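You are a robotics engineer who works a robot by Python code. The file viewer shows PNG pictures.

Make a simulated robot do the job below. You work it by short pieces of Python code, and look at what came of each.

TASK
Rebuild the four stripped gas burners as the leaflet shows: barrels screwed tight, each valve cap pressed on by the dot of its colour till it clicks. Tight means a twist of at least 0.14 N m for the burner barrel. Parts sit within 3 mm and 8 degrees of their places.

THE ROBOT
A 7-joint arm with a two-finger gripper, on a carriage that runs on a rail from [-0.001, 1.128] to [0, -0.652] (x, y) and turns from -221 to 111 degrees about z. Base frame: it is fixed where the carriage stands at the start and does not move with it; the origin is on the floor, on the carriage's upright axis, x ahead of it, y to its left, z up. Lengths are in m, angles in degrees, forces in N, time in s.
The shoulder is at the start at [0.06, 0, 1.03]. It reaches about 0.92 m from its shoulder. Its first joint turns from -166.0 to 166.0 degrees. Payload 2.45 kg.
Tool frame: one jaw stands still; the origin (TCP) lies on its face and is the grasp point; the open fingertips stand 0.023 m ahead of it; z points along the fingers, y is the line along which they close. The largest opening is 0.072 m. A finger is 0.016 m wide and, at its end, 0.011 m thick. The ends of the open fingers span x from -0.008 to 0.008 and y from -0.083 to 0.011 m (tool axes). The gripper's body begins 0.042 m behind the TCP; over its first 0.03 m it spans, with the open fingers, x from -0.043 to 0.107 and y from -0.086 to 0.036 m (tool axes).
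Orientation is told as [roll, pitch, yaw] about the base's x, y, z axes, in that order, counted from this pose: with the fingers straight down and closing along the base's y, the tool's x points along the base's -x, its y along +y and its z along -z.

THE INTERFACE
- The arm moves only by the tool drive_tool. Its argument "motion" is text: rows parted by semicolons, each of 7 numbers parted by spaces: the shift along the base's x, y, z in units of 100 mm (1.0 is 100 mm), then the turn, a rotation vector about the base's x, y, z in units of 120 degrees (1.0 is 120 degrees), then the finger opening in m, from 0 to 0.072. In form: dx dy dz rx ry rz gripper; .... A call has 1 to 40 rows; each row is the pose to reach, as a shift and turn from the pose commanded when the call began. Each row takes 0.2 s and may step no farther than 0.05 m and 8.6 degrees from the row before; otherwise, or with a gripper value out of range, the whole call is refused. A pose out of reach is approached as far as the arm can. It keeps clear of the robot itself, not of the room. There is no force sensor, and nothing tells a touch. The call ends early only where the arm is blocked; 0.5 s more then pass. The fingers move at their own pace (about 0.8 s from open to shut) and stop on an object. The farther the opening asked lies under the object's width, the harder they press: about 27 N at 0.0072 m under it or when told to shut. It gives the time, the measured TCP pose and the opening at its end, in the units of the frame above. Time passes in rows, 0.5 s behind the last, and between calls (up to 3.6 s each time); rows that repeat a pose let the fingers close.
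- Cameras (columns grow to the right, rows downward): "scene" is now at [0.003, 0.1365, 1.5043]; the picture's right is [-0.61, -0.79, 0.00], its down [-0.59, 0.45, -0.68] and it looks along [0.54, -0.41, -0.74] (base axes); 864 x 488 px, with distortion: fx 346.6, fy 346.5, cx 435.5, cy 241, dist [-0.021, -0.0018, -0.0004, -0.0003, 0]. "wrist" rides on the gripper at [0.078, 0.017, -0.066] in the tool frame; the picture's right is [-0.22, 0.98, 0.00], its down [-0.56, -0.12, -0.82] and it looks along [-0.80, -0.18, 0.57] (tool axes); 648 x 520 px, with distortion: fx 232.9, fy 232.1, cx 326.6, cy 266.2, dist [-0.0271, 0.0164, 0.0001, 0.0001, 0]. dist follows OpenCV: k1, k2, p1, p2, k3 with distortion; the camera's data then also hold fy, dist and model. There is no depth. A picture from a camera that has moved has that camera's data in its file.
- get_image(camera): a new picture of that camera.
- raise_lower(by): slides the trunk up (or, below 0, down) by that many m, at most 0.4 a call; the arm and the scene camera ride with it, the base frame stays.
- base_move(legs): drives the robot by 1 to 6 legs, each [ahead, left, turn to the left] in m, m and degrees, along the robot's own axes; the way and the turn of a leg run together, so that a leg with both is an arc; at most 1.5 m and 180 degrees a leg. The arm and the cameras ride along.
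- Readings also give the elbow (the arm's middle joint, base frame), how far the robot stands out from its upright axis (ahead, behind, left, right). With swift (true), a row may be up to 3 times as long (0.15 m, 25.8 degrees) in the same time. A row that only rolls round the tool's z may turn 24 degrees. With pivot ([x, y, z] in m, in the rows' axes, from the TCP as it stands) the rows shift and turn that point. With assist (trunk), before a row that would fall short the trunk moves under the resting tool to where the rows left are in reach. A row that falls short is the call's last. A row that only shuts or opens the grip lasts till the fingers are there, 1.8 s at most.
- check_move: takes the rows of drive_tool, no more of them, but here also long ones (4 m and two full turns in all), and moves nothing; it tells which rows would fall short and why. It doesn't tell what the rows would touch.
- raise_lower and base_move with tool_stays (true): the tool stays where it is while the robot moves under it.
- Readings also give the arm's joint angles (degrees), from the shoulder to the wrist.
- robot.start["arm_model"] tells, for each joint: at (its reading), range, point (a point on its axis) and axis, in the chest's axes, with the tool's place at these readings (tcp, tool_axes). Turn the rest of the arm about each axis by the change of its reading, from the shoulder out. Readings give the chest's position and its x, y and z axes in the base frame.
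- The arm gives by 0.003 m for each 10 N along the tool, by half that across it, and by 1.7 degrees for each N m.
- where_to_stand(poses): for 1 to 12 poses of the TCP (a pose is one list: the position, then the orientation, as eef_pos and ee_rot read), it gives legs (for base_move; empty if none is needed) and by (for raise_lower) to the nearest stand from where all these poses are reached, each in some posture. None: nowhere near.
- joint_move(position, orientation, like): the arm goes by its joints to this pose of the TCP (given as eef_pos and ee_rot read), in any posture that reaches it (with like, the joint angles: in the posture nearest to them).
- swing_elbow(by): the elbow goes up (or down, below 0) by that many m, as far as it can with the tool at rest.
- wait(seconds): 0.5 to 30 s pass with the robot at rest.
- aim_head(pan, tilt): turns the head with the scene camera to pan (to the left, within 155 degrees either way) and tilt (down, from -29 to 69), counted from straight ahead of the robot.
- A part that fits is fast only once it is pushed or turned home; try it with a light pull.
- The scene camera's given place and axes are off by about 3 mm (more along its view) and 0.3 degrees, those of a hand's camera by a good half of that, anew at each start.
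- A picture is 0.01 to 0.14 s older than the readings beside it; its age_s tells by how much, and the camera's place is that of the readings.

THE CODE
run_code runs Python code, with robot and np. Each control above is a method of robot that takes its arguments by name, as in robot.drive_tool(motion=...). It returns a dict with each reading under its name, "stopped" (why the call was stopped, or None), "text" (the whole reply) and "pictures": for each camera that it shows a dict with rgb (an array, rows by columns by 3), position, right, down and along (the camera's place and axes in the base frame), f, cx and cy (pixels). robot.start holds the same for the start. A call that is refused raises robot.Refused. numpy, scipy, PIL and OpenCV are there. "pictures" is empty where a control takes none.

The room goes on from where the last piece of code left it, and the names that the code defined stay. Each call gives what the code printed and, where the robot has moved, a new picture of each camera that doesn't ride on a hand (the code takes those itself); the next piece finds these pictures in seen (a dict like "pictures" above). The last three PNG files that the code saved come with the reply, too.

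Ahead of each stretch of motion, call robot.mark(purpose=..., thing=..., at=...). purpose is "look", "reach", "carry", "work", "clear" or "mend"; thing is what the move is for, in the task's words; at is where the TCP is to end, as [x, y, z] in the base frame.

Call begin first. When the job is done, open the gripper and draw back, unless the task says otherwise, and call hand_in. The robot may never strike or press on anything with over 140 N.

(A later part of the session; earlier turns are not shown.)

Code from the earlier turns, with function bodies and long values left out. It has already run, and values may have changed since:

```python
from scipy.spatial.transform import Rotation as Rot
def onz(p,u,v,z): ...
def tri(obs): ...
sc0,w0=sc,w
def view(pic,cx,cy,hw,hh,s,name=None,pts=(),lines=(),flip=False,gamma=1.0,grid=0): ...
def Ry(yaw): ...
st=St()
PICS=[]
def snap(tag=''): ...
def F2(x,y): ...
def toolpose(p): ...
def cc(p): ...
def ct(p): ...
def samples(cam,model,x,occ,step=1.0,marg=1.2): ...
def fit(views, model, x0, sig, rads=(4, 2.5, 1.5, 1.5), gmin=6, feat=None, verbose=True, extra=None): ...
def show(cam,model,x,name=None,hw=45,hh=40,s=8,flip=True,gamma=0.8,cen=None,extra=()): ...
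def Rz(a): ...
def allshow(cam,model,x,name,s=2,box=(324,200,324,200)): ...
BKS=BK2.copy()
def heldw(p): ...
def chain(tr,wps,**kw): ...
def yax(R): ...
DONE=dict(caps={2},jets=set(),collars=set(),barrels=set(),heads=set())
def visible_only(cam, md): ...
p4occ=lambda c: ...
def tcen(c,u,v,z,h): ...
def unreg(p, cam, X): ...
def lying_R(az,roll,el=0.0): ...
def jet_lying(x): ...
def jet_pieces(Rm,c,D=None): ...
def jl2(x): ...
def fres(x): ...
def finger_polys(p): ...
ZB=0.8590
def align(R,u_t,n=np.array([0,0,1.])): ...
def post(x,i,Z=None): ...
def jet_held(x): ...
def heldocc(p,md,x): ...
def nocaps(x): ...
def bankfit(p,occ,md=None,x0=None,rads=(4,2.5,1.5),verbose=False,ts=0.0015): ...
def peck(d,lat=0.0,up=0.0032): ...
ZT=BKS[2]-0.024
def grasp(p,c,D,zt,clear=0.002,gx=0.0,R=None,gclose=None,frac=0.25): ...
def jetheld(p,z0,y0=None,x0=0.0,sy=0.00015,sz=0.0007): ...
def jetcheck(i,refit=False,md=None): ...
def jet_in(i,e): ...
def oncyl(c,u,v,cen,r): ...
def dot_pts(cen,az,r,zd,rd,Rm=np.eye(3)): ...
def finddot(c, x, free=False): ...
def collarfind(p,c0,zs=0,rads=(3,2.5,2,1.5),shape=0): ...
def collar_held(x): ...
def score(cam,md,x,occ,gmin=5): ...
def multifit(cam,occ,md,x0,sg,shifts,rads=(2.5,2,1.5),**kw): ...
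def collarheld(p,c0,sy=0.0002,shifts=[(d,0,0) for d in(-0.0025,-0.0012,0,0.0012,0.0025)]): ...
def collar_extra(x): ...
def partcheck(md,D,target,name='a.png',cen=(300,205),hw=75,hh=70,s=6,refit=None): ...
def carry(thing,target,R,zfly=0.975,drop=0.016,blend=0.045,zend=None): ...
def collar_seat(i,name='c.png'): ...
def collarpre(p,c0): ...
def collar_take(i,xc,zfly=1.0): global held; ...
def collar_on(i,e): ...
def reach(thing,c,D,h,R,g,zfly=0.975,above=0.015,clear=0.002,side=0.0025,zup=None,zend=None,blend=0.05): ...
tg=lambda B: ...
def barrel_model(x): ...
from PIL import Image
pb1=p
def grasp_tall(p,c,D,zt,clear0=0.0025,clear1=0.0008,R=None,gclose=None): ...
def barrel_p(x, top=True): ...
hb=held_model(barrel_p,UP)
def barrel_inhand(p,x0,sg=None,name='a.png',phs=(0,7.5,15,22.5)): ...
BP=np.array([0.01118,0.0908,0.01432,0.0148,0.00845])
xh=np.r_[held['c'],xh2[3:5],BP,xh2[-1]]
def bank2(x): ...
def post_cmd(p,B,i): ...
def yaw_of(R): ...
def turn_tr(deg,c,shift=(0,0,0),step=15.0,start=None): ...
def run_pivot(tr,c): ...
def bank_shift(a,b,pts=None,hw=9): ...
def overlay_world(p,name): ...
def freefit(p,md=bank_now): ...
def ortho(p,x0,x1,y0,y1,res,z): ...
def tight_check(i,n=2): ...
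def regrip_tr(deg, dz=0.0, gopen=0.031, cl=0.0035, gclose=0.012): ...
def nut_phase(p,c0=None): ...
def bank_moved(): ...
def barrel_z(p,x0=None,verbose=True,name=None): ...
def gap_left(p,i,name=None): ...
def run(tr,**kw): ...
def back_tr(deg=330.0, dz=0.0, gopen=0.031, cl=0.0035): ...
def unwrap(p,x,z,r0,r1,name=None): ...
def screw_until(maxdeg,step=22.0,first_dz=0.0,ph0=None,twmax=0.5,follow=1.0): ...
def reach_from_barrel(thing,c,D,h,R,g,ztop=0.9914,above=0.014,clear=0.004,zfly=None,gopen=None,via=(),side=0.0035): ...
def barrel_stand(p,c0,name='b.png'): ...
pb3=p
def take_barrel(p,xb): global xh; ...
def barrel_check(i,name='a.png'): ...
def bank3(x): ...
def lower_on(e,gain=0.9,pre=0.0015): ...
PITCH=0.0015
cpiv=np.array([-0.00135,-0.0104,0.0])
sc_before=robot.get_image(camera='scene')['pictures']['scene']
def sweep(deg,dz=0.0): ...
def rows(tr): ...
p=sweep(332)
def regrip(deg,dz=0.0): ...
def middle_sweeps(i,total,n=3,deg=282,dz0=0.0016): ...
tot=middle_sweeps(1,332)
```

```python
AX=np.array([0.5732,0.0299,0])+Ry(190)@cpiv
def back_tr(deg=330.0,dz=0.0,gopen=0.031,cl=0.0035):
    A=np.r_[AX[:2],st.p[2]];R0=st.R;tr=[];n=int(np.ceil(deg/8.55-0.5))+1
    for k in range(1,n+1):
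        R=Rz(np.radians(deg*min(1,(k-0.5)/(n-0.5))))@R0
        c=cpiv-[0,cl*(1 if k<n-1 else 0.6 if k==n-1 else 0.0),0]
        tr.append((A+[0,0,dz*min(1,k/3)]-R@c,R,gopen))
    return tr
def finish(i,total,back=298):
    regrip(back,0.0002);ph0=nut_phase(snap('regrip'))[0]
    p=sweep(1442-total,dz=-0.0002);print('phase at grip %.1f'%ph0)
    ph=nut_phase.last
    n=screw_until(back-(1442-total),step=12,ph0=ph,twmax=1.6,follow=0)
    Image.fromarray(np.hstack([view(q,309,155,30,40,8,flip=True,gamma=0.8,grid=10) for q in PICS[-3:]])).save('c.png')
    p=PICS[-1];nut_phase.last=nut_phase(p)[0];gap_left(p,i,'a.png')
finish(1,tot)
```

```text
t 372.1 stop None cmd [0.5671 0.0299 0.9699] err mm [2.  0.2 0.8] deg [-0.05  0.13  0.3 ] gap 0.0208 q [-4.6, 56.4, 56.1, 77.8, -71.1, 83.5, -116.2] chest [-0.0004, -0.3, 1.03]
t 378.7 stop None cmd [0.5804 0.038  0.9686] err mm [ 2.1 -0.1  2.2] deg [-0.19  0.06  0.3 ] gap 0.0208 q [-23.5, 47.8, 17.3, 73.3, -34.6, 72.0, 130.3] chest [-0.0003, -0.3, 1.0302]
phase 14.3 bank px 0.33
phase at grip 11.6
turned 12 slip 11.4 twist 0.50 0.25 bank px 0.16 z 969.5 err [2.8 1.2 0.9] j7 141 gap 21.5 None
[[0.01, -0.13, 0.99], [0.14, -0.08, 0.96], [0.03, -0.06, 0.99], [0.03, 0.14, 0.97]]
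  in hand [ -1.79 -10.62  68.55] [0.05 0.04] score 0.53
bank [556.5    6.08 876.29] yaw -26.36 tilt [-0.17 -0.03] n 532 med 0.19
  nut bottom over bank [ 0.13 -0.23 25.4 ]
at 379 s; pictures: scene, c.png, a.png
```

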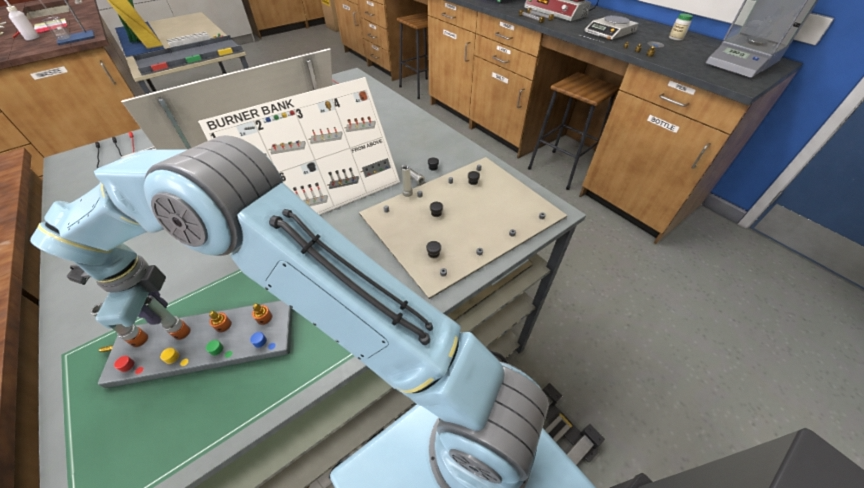

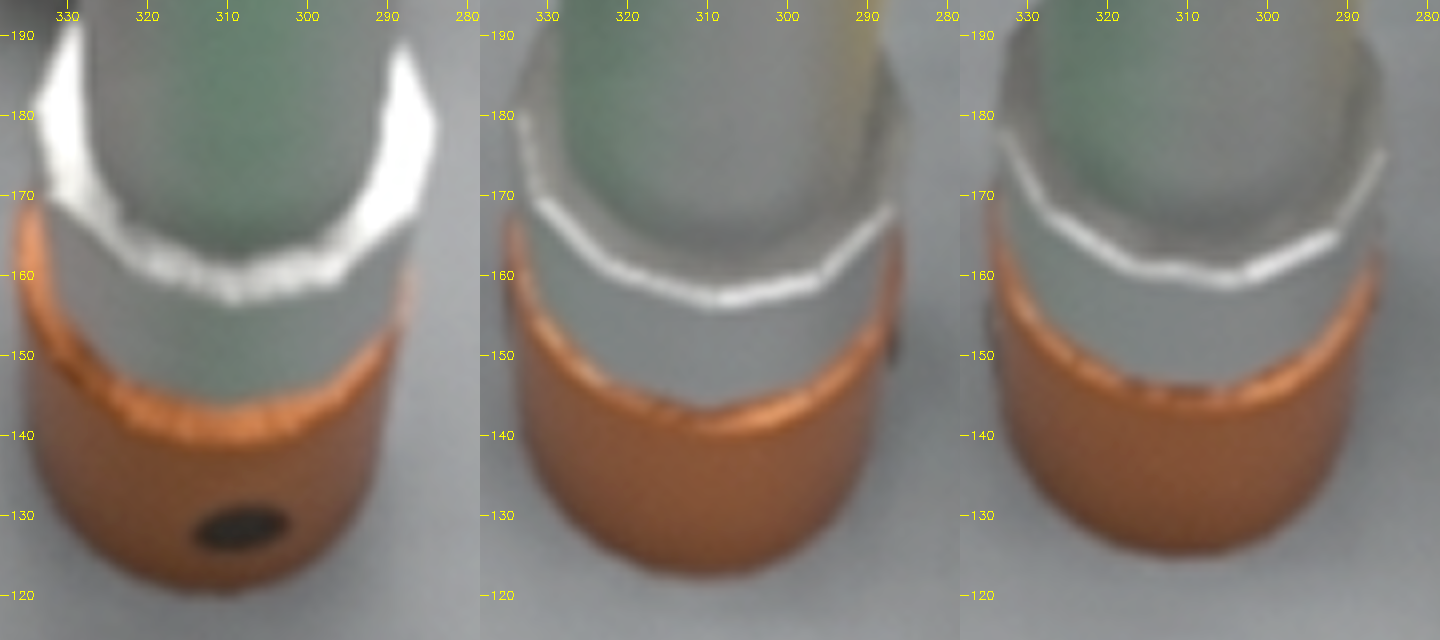

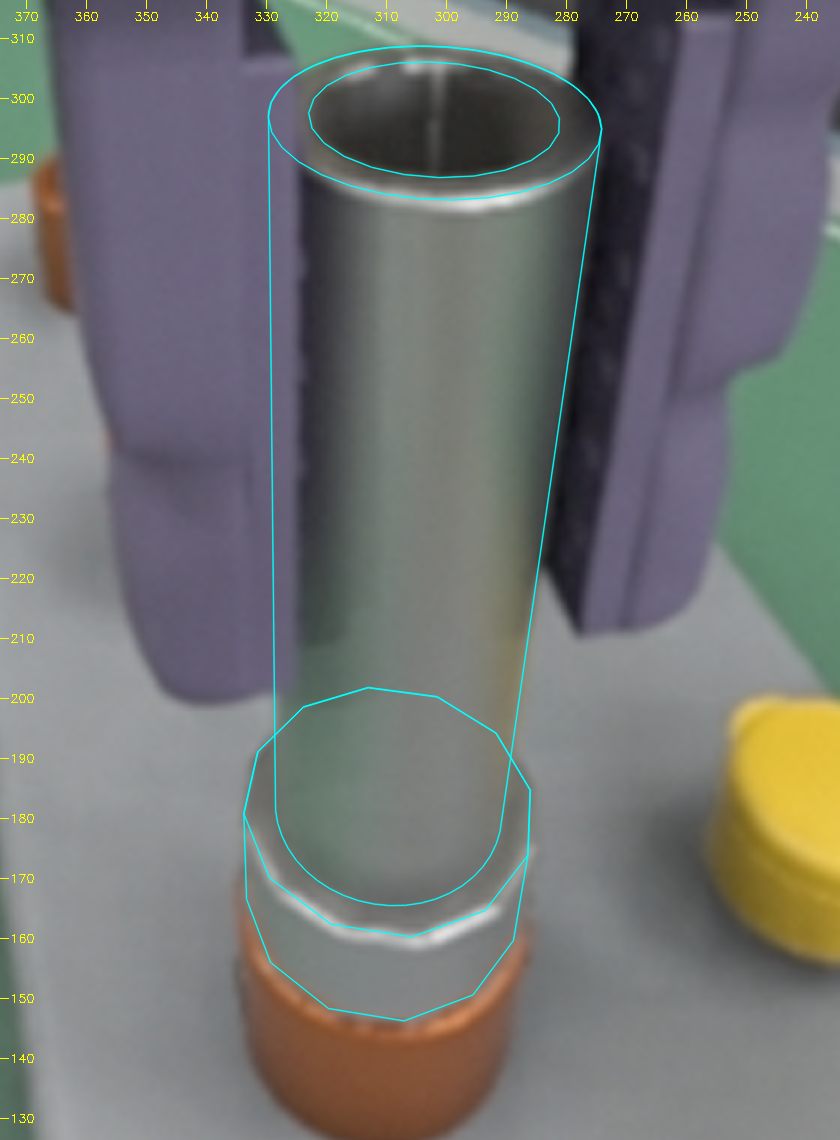

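```python
n7=screw_until(10,step=10,ph0=nut_phase(PICS[-1])[0],twmax=1.5,follow=0)
p=PICS[-1];nut_phase.last=nut_phase(p)[0];gap_left(p,1)
Image.fromarray(np.hstack([view(q,309,155,30,40,8,flip=True,gamma=0.8,grid=10) for q in PICS[-3:]])).save('c.png')
```

```text
turned 10 slip 15.1 twist 0.30 0.23 bank px 0.19 z 969.4 err [1.9 1.7 0.8] j7 150 gap 21.5 None
[[-0.1, 0.05, 0.99], [0.03, 0.08, 0.98], [-0.03, 0.07, 0.99], [-0.03, 0.19, 0.97]]
  in hand [ -1.71 -10.41  68.3 ] [0.13 0.04] score 0.51
bank [556.52   6.04 875.12] yaw -25.81 tilt [-0.1   0.07] n 649 med 0.20
  nut bottom over bank [ 0.26 -0.03 25.82]
at 380 s; pictures: scene, c.png
```

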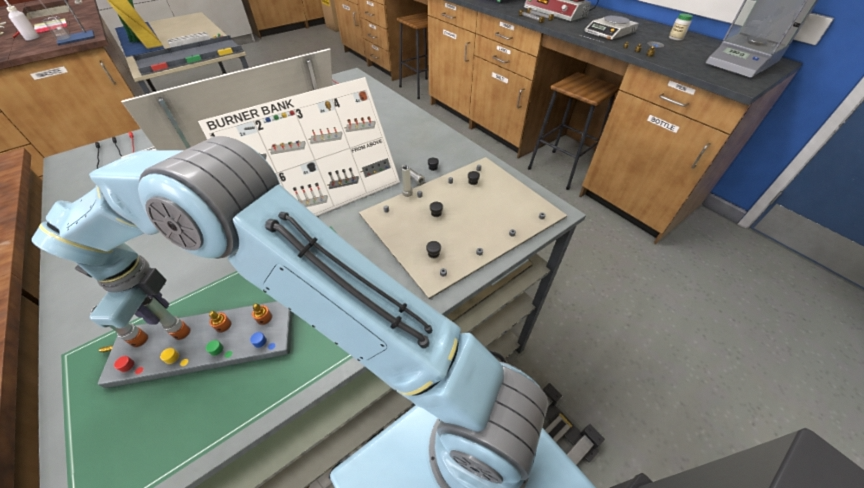

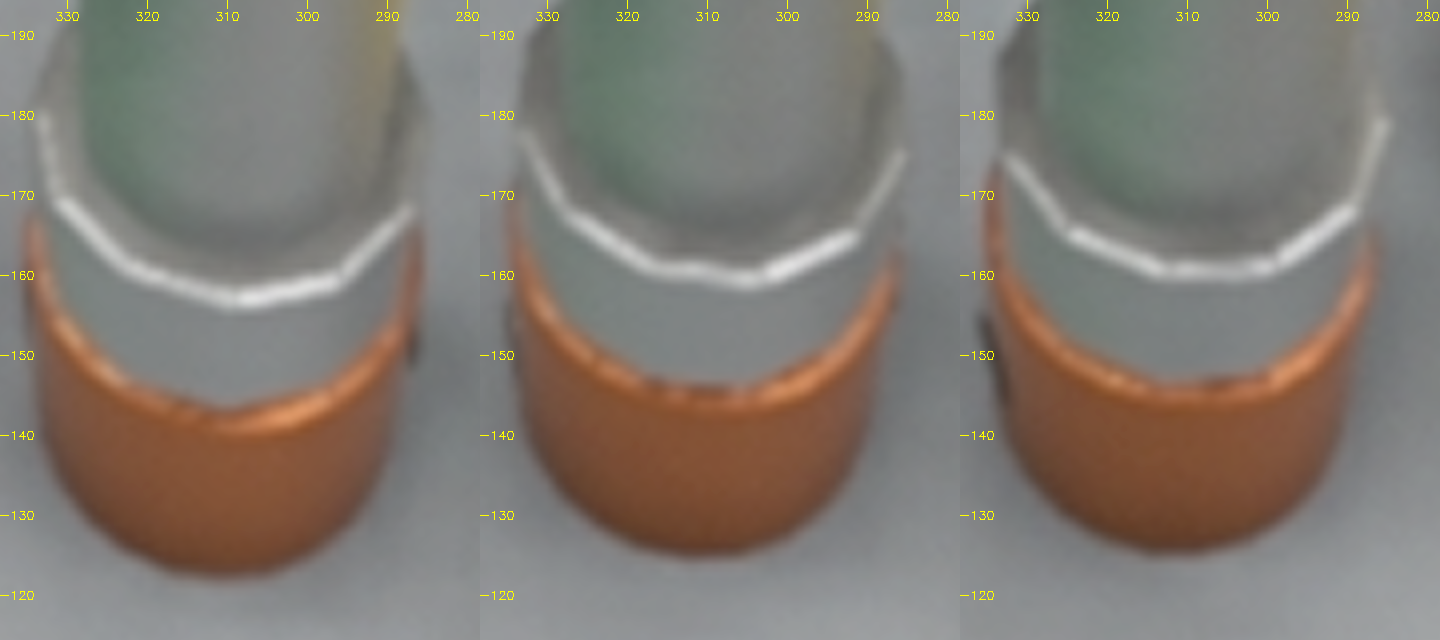

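```python
def yaw_true(p):
    B=bankfit(p,finger_polys(p)+heldocc(p,hb,xh),bank2);return yaw_of(toolpose(p)[1])-np.degrees(B[3]-BKS[3])
def open_measure(g=0.036):
    st.r=robot.wait(seconds=0.5);p1=snap('loaded');r1=st.r
    robot.mark(purpose='clear',thing='burner barrel',at=st.p.round(3).tolist())
    r2=run([(st.p,st.R,g)]);p2=snap('unloaded')
    y1,y2=yaw_true(p1),yaw_true(p2)
    print('spring back: seen %.2f deg, read %.2f / %.2f deg -> %.2f N m'%(y1-y2,r1['ee_rot'][2]-r2['ee_rot'][2],yaw_of(toolpose(p1)[1])-yaw_of(toolpose(p2)[1]),(y1-y2)/1.7))
open_measure()
```

```text
t 381.1 stop None cmd [0.5789 0.0343 0.9686] err mm [ 2.9  1.1 -0.6] deg [-0.14 -0.01  0.1 ] gap 0.0363 q [-26.2, 47.0, 11.7, 74.1, -29.5, 70.6, 149.7] chest [-0.0001, -0.3, 1.0301]
bank [556.93   5.94 874.89] yaw -25.27 tilt [-0.09  0.04] n 663 med 0.19
bank [555.77   6.52 875.86] yaw -25.24 tilt [-0.06 -0.01] n 669 med 0.19
spring back: seen -0.00 deg, read 0.20 / -0.03 deg -> -0.00 N m
at 381 s; pictures: scene
```

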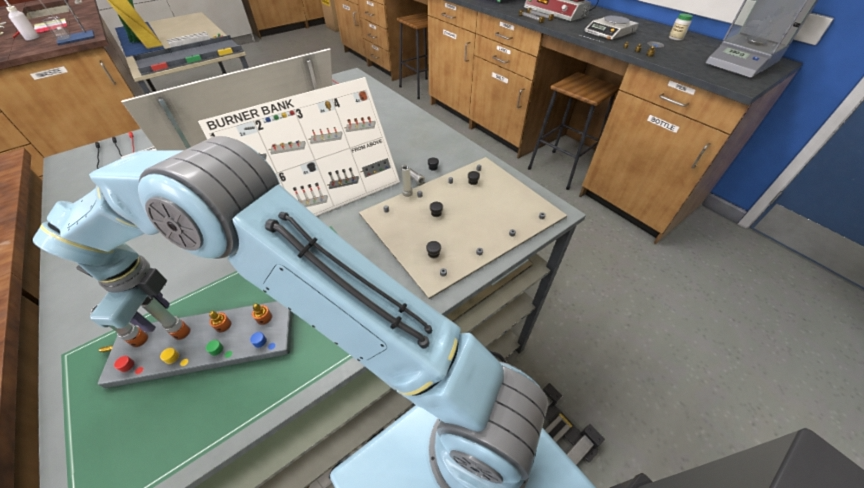

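```python
DONE['barrels'].add(1)
A=view(sc0,470,130,70,60,6,grid=10);B=view(sc_before,390,140,70,70,6,grid=10)
Image.fromarray(A).save('a.png');Image.fromarray(B).save('b.png')
u=F2(690,450);view(pb3,u[0],u[1],50,40,10,'c.png',flip=True,grid=10);None
```

```text
at 381 s; pictures: a.png, b.png, c.png
```

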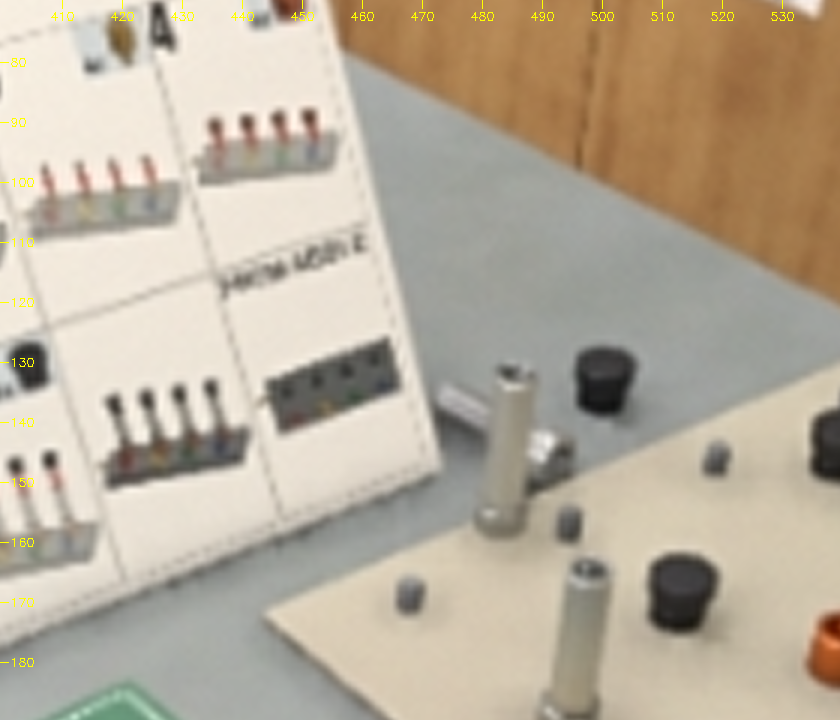

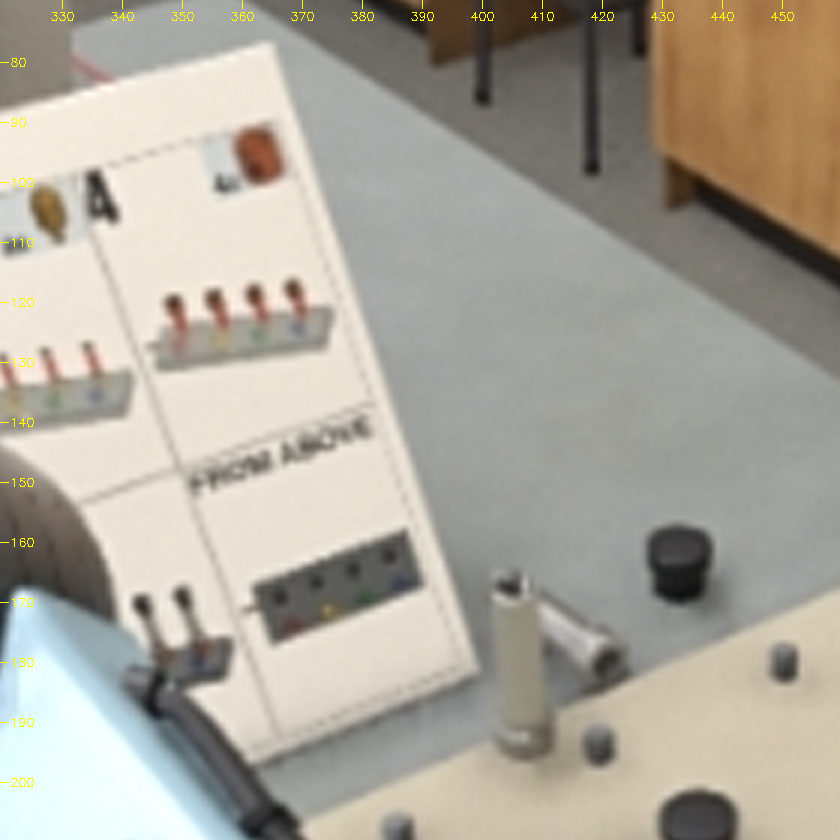

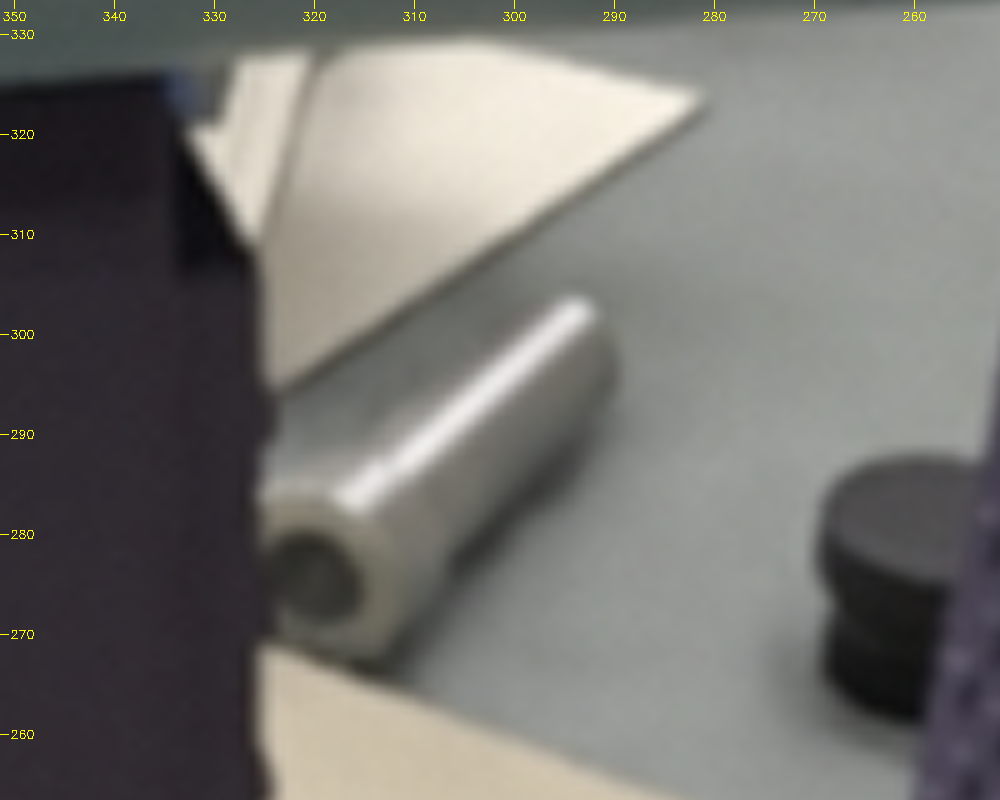

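```python
A=view(sc0,440,60,30,30,8,grid=10);Image.fromarray(A).save('a.png')
print('bottom right',tri([(sc0,473.2,147.6),(sc_before,399.6,182.0)]))
print('mid line right',tri([(sc0,461,106.8),(sc_before,382.3,136.6)]))
print('foot corner',onz(cc(pb3),280.8,323.3,ZT+0.002),onz(cc(pb3),324,294,ZT+0.001))
print('nut face centre',onz(cc(pb3),320,275.8,ZT+0.014),'top end',onz(cc(pb3),294,297,ZT+0.011))
print(onz(sc_before,421,180,ZT+0.014),onz(sc0,492.5,147,ZT+0.014), onz(sc0,474,136.5,ZT+0.014))
b2f=fit([(cc(pb1),finger_polys(pb1))],barrel_p,np.r_[0.669,-0.5735,ZB,BP,0],[.003,.003,0,0,0,0,0,0,.3],rads=(5,3,2),gmin=4)
```

```text
bottom right (array([ 0.7367, -0.5847,  0.8556]), [array([0.2, 0.4]), array([-0.2, -0.5])])
mid line right (array([ 0.8118, -0.5855,  0.9713]), [array([-0., -0.]), array([0., 0.])])
foot corner [ 0.9253 -0.6007  0.8526] [ 0.7549 -0.5902  0.8516]
nut face centre [ 0.6895 -0.6377  0.8646] top end [ 0.7764 -0.6385  0.8616]
[ 0.6933 -0.6343  0.8646] [ 0.6925 -0.6298  0.8646] [ 0.7794 -0.6246  0.8646]
fit [ 669.07 -575.4   859.     11.18   90.8    14.32   14.8     8.45   61.  ] sd [ 0.05  0.02  0.    0.    0.    0.    0.    0.   10.2 ] n 388 med 0.32
at 381 s; pictures: a.png
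```

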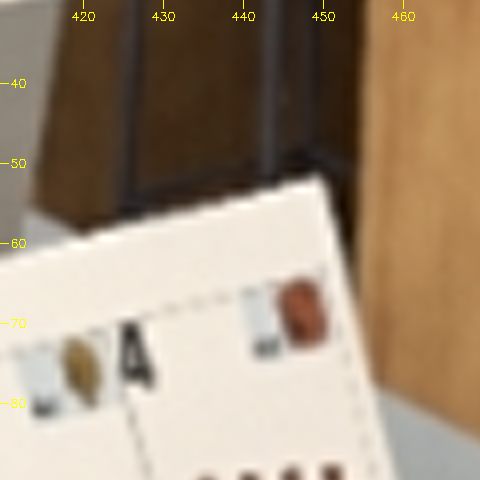

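```python
def reach_from_barrel(thing,c,D,h,R,g,ztop=0.9914,above=0.014,clear=0.004,zfly=None,via=(),side=0.0035,openfirst=False):
    pre=np.array(c)+[0,0,h+above+0.023]+yax(R)*(D/2+clear)
    s0=st.p+yax(st.R)*side+[0,0,0.002];up=s0.copy();up[2]=ztop+0.023+0.028
    t0=([(st.p,st.R,g)] if openfirst else [])+[(s0,st.R,g if openfirst else st.g)]
    tr=chain(t0,[(up,)]+list(via)+[(np.r_[pre[:2],zfly or pre[2]+0.03],R,g),(pre,)],blend=0.02,v1=0.005,acc=0.012)
    ck=robot.check_move(motion=rows(tr[:40]))['text'];assert ck.startswith('every row'),ck
    print(len(tr),'rows')
    robot.mark(purpose='reach',thing=thing,at=(pre-[0,0,above+0.02]).round(3).tolist())
    r=run(tr);return snap(thing+'_pre')
b2=np.array([0.669,-0.5745,ZB])
print(yaw_of(st.R))
p=reach_from_barrel('burner barrel',b2,0.0222,0.090,Ry(25),0.036,zfly=1.025)
xb=barrel_stand(p,b2)
view(p,324,260,324,260,2,'a.png',flip=True,gamma=0.8);pb2=p
```

```text
-130.0
25 rows
t 386.5 stop None cmd [ 0.6626 -0.5608  0.986 ] err mm [ 1.6  0.9 -0.4] deg [ 0.1   0.27 -0.2 ] gap 0.0363 q [38.4, 55.8, 35.0, 59.4, -55.0, 86.7, -57.2] chest [-0.0003, -0.2999, 1.0297]
barrel [ 668.6  -576.08  857.36] scores [0.42, 0.42, 0.42, 0.42] top in tool [  2.29 -14.96  36.98]
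at 386 s; pictures: scene, b.png, a.png
```

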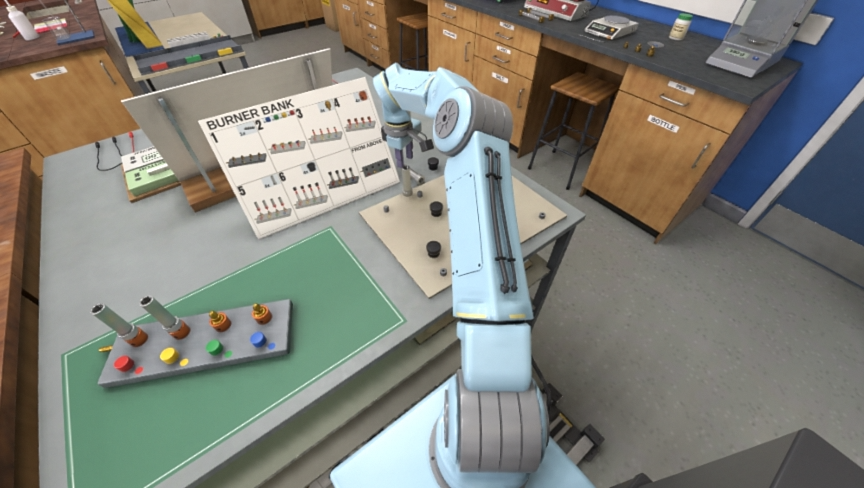

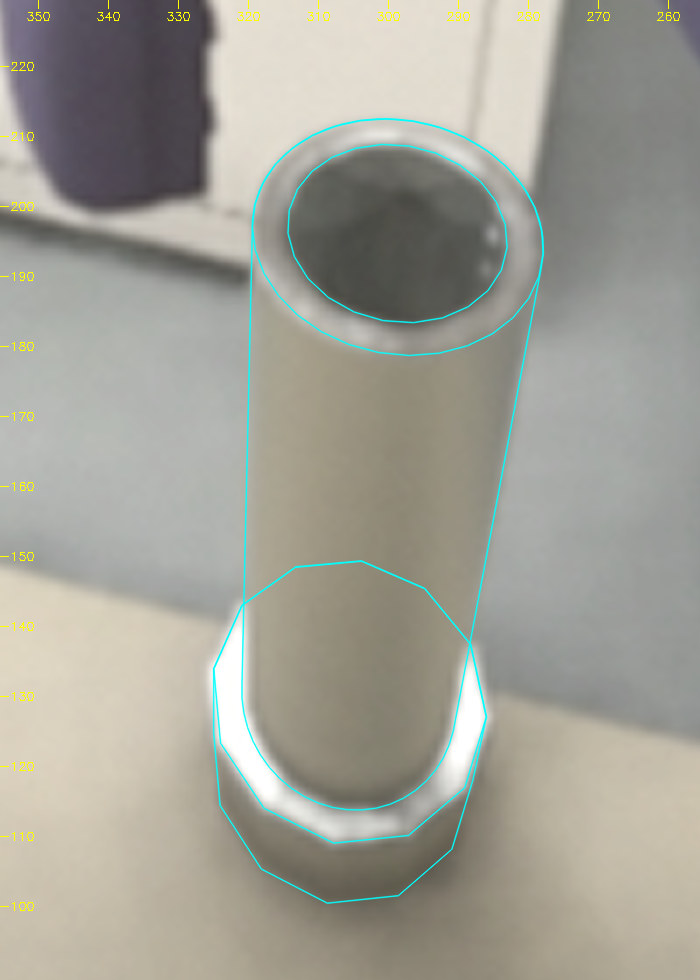

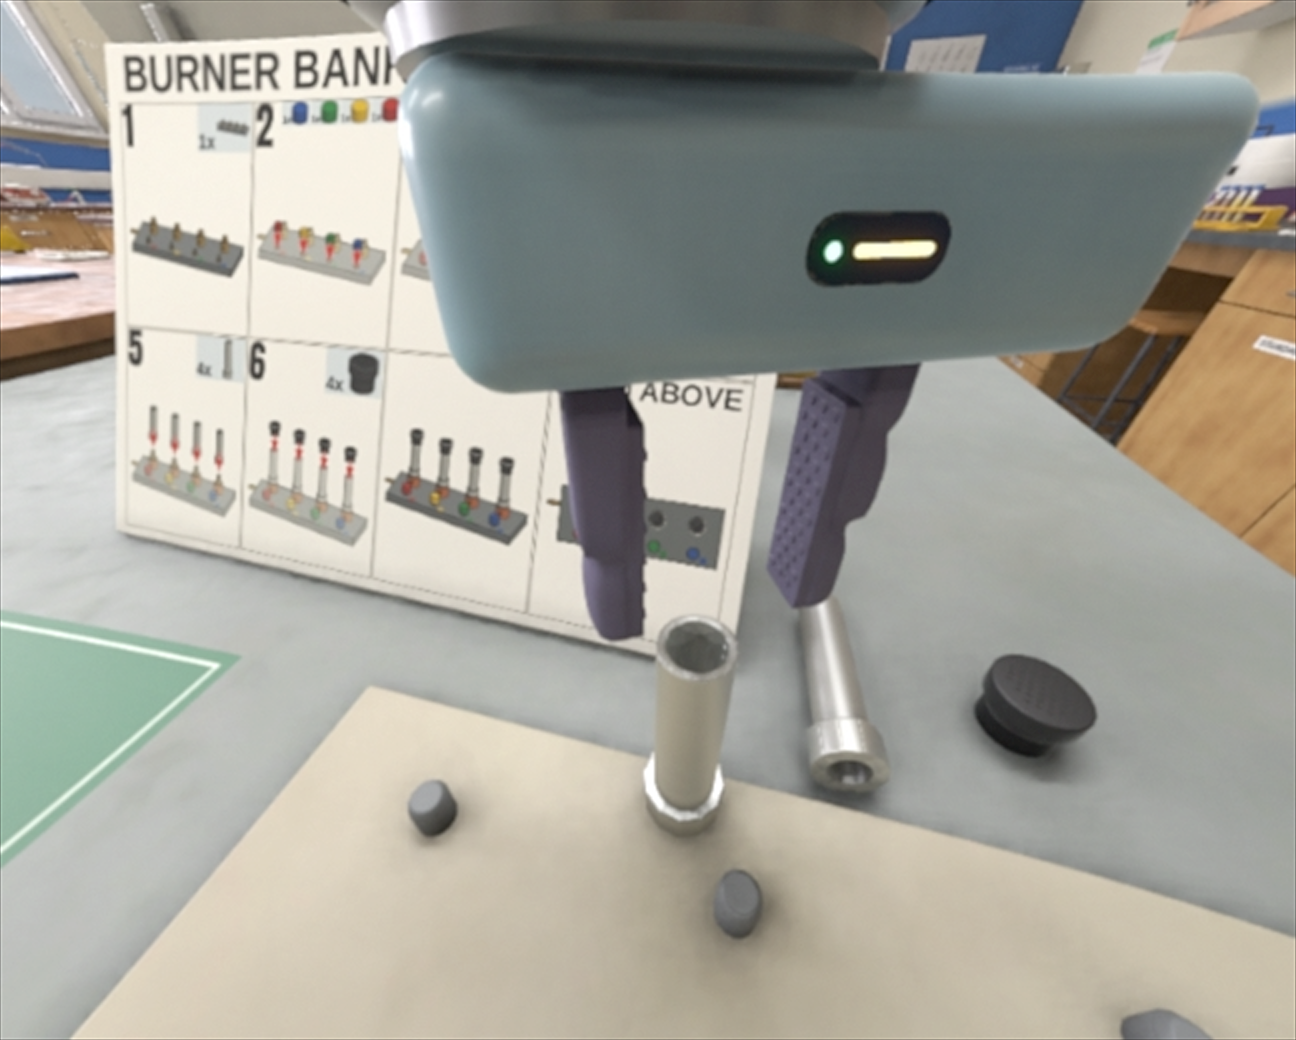

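```python
robot.mark(purpose='reach',thing='burner barrel',at=[0.664,-0.565,0.926])
xb[:2]+=(st.R@np.array([-0.0005,0,0]))[:2]
p=take_barrel(p,xb);pb2h=p
view(p,324,260,324,260,2,'b.png',flip=True,gamma=0.8);None
```

```text
t 388.5 stop None cmd [ 0.6621 -0.5643  0.9262] err mm [ 2.3 -0.4  0.2] deg [0.01 0.22 0.2 ] gap 0.0216 q [39.7, 60.1, 36.2, 62.5, -56.4, 79.5, -52.8] chest [-0.0003, -0.2999, 1.0302]
expected [  0.33 -11.33  69.65]
in hand [  0.89 -10.63  68.57] tilt [-0.14 -0.17] shape [11.18 90.8  14.32 14.8   8.45] phase 8.6 sd [0.05 0.04 0.05] [0.04 0.06] score 0.38 med 0.18
  in hand [  0.88 -10.63  68.62] [-0.13 -0.12] score 0.38
at 389 s; pictures: scene, a.png, b.png
```

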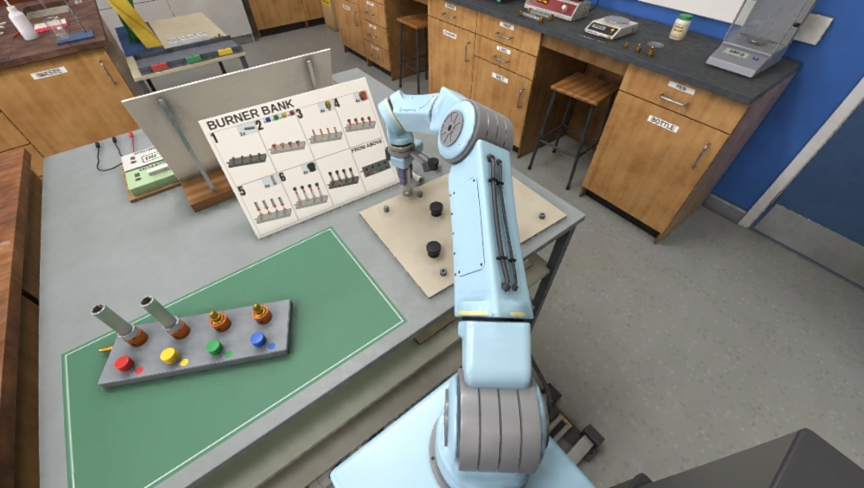

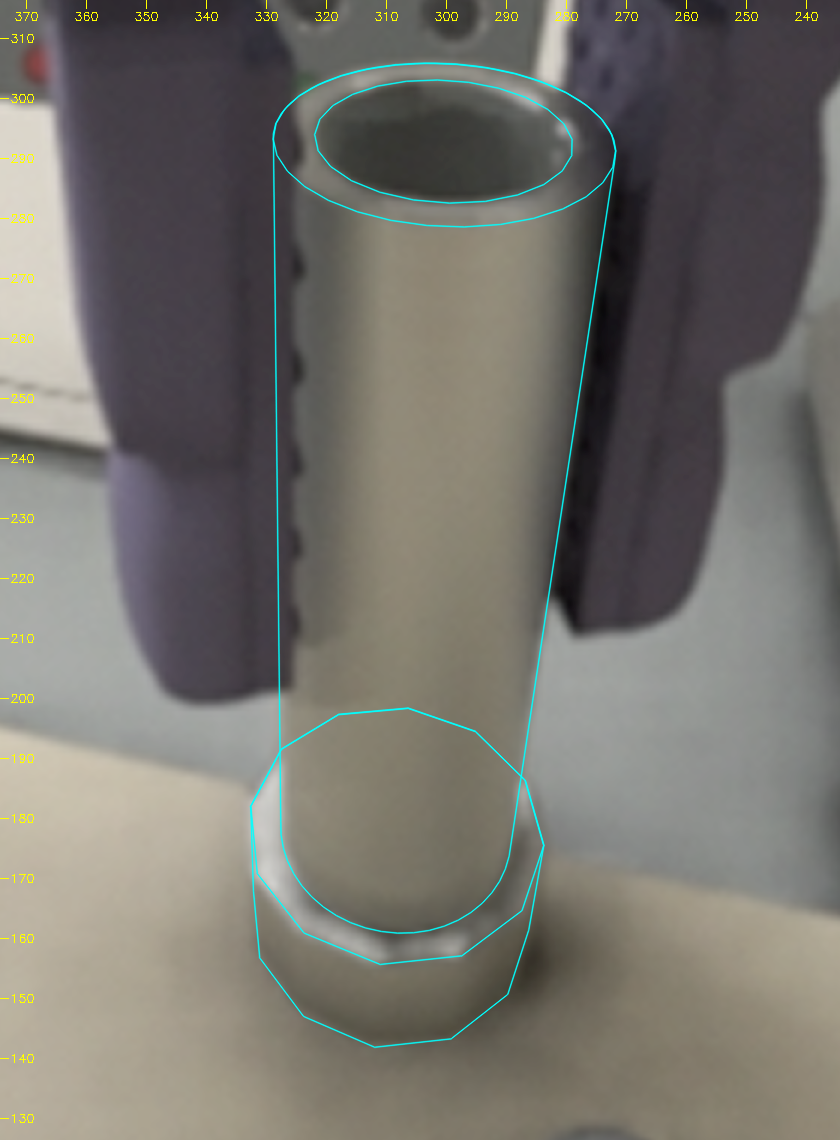

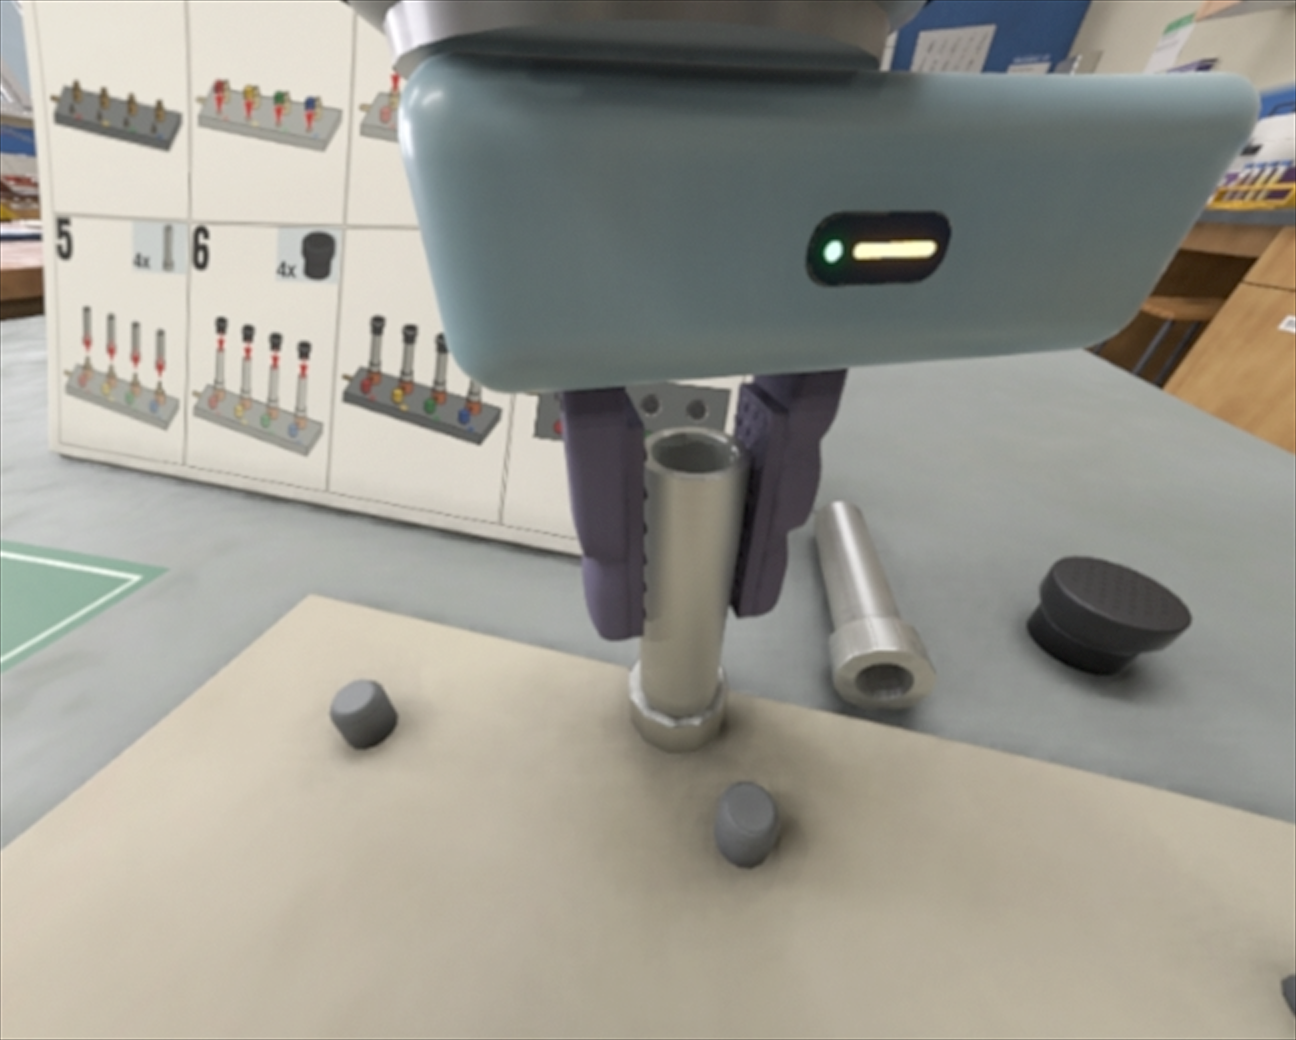

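```python
tgt=post(BKS,2,0.052)+[-0.0005,-0.0006,0]
r=carry('burner barrel',tgt,Ry(195),zfly=1.012,drop=0.02,blend=0.05,zend=1.02)
print(r["joints allow a turn about the tool's z of"])
p,Bs,e=barrel_check(2)
allshow(cc(p),visible_only(cc(p),bank2),Bs[0],'b.png',s=2,box=(324,200,324,200));None
```

```text
t 394.2 stop None cmd [ 0.5382 -0.0427  0.9952] err mm [ 2.8 -0.1 -1.4] deg [-0.05 -0.22 -0.3 ] gap 0.0216 q [9.3, 51.7, 65.0, 92.3, -73.2, 81.9, -151.6] chest [0.0003, -0.3001, 1.0291]
[360.0, -20.0]
bank [556.04   5.48 873.77] yaw -24.59 tilt [-0.05  0.13] n 625 med 0.44
bank [557.11   5.97 875.37] yaw -25.18 tilt [0.2 0.1] n 727 med 0.21
barrel - spigot top [[3.07, -0.13, 16.58], [2.4, -0.64, 15.14]]
at 394 s; pictures: scene, a.png, b.png
```

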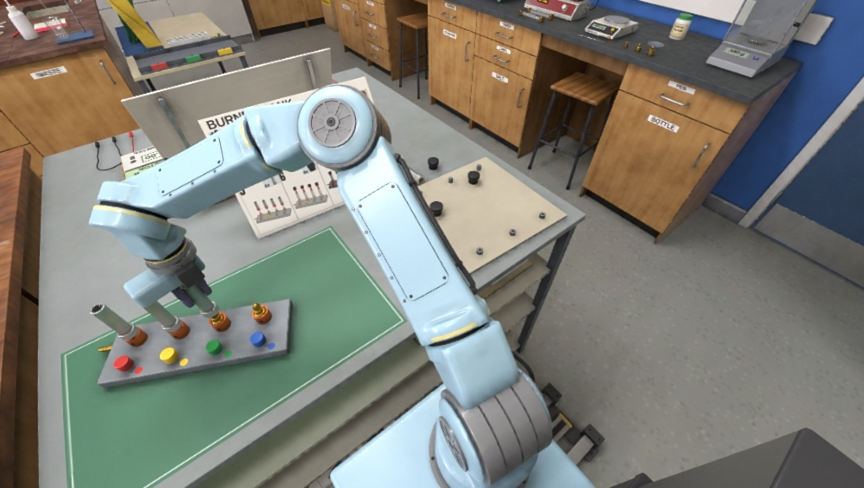

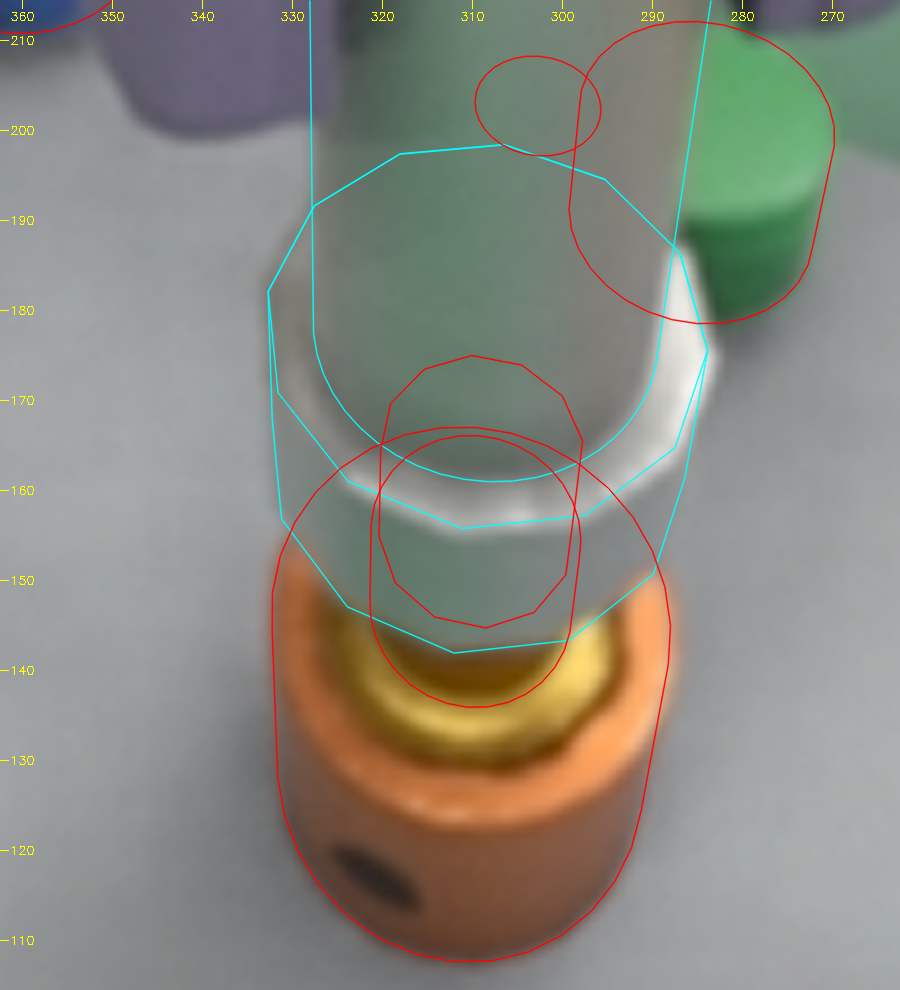

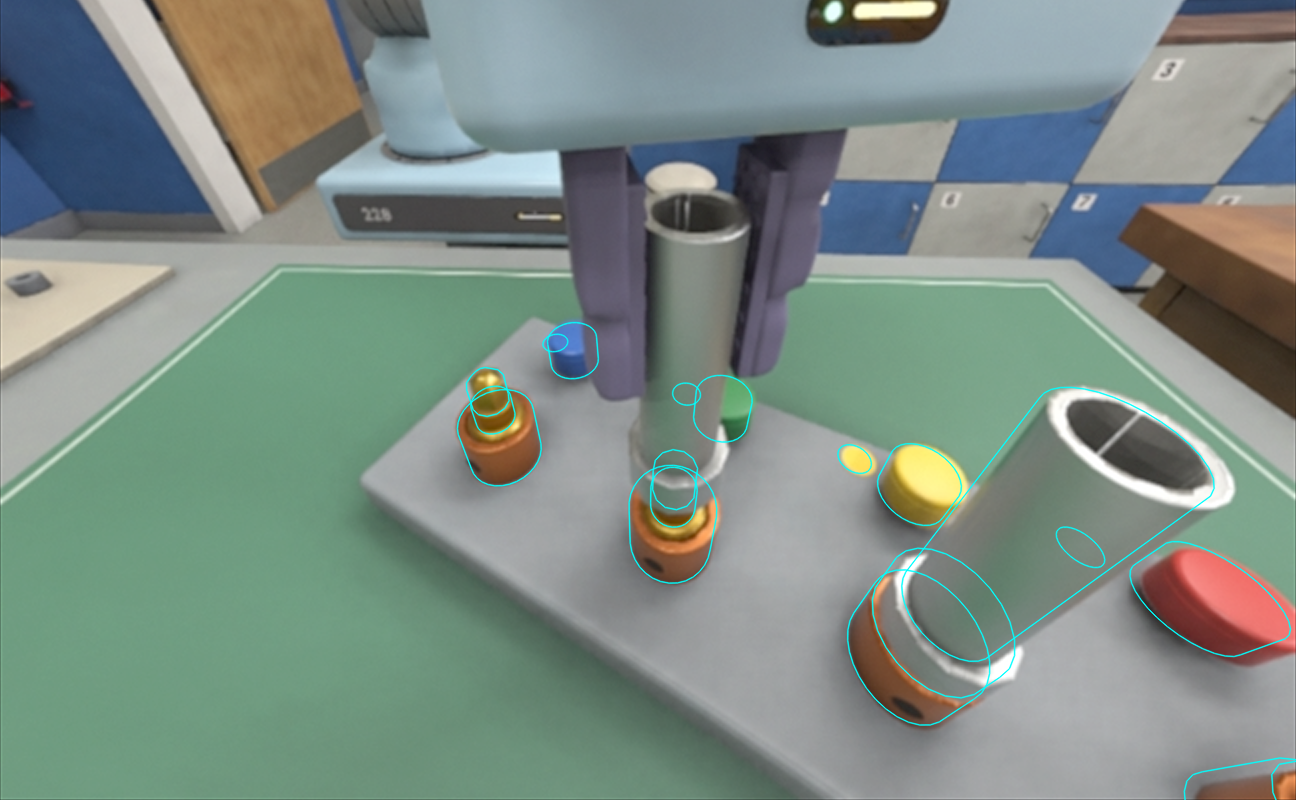

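```python
def bankbest(p,occ,md=bank2):
    import io,contextlib
    Rt=toolpose(p)[1];out=[]
    for d in ([0,0,0],[0.0015,0,0],[-0.0015,0,0],[0,0.0015,0],[0,-0.0015,0]):
        x0=BKS.copy();x0[:3]+=0.7*(Rt-Ry(-25))@np.array([0.0023,-0.0012,0])+d+[0,0,0.0005]
        with contextlib.redirect_stdout(io.StringIO()): x=bankfit(p,occ,md,x0=x0)
        out.append((score(cc(p),visible_only(cc(p),md),x,occ),x,fit.med,fit.n))
        if fit.med<0.23 and out[-1][0]<0.42: break
    sc_,x,med,n=min(out,key=lambda t:t[0]);print('bank',np.round(x[:3]*1000,2),'yaw %.2f'%np.degrees(x[3]),'tilt',np.round(np.degrees(x[19:]),2),'n',n,'med %.2f score %.2f'%(med,sc_));return x
def barrel_check(i,name='a.png',p=None):
    p=p or snap('barrel');occ=finger_polys(p)+heldocc(p,hb,xh)
    B=bankbest(p,occ);Bs=[B,bankfit(p,occ,bank3,x0=B,rads=(2,1.5))]
    es=[heldw(p)-post(B,i,0.0357) for B in Bs];print('barrel - spigot top',np.round(np.array(es)*1000,2).tolist())
    show(ct(p),hb,xh,name,hw=50,hh=55,s=9,cen=(313,160),extra=[(np.vstack([q,q[:1]]),(255,0,0)) for q in samples(cc(p),visible_only(cc(p),bank2),Bs[1],[])[1]])
    return p,Bs,np.mean(es,0)
p,Bs,e=barrel_check(2,p=p)
assert abs(e[0]-0.0024)<0.0006
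c_=st.p+[-0.85*e[0],-0.85*e[1],0]
r=run([(c_+[0,0,-d],st.R,st.g) for d in (0.001,0.005,0.009,e[2]-0.003)])
p,Bs,e=barrel_check(2)
```

```text
bank [557.48   5.81 875.71] yaw -25.05 tilt [0.12 0.04] n 1047 med 0.22 score 0.46
bank [557.17   6.04 875.55] yaw -25.14 tilt [0.06 0.03] n 778 med 0.24
barrel - spigot top [[1.99, -0.49, 14.77], [2.36, -0.78, 14.9]]
t 395.2 stop None cmd [ 0.5363 -0.0422  0.9834] err mm [2.8 2.5 0.1] deg [-0.17 -0.15  0.3 ] gap 0.0216 q [8.9, 52.3, 64.6, 93.3, -73.6, 80.4, -150.3] chest [0.0003, -0.3002, 1.0291]
bank [557.43   4.99 875.15] yaw -25.14 tilt [0.03 0.16] n 932 med 0.21 score 0.48
bank [556.79   5.4  874.44] yaw -25.14 tilt [-0.14  0.18] n 722 med 0.29
barrel - spigot top [[-1.17, 1.67, 4.77], [-0.56, 1.15, 5.36]]
at 395 s; pictures: scene, a.png
```

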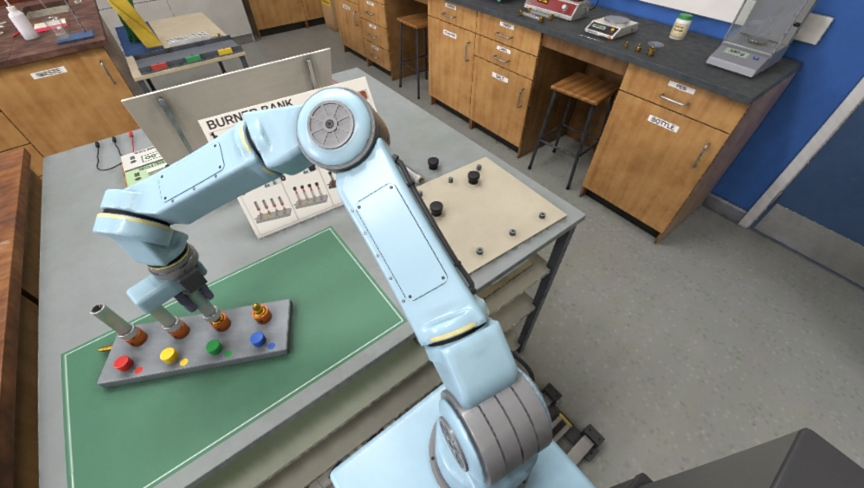

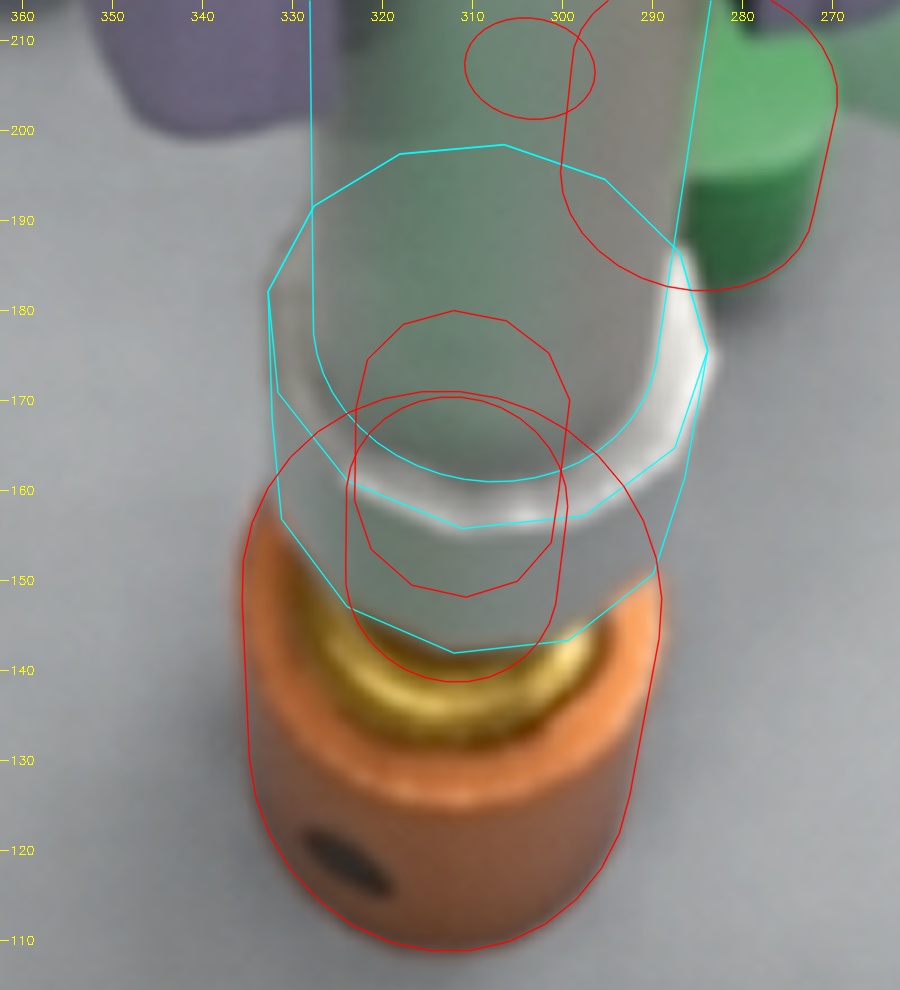

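```python
e=np.array([-0.001,0.0015,0.0049])
c_=st.p+[-0.7*e[0],-0.7*e[1],0]
r=run([(c_+[0,0,-d],st.R,st.g) for d in (0.001,0.003,0.0055,0.008,0.0098)])
p,Bs,e=barrel_check(2)
```

```text
t 396.4 stop None cmd [ 0.537  -0.0432  0.9736] err mm [2.5 0.1 3.6] deg [-0.07 -0.12  0.2 ] gap 0.0216 q [9.0, 52.9, 64.1, 93.6, -73.8, 79.5, -149.7] chest [0.0003, -0.3003, 1.0292]
bank [557.22   5.33 874.87] yaw -25.17 tilt [0.1  0.03] n 896 med 0.21 score 0.47
bank [557.04   5.38 874.87] yaw -25.29 tilt [0.11 0.09] n 597 med 0.17
barrel - spigot top [[-0.2, 0.18, -3.67], [0.01, 0.1, -3.68]]
at 396 s; pictures: scene, a.png
```

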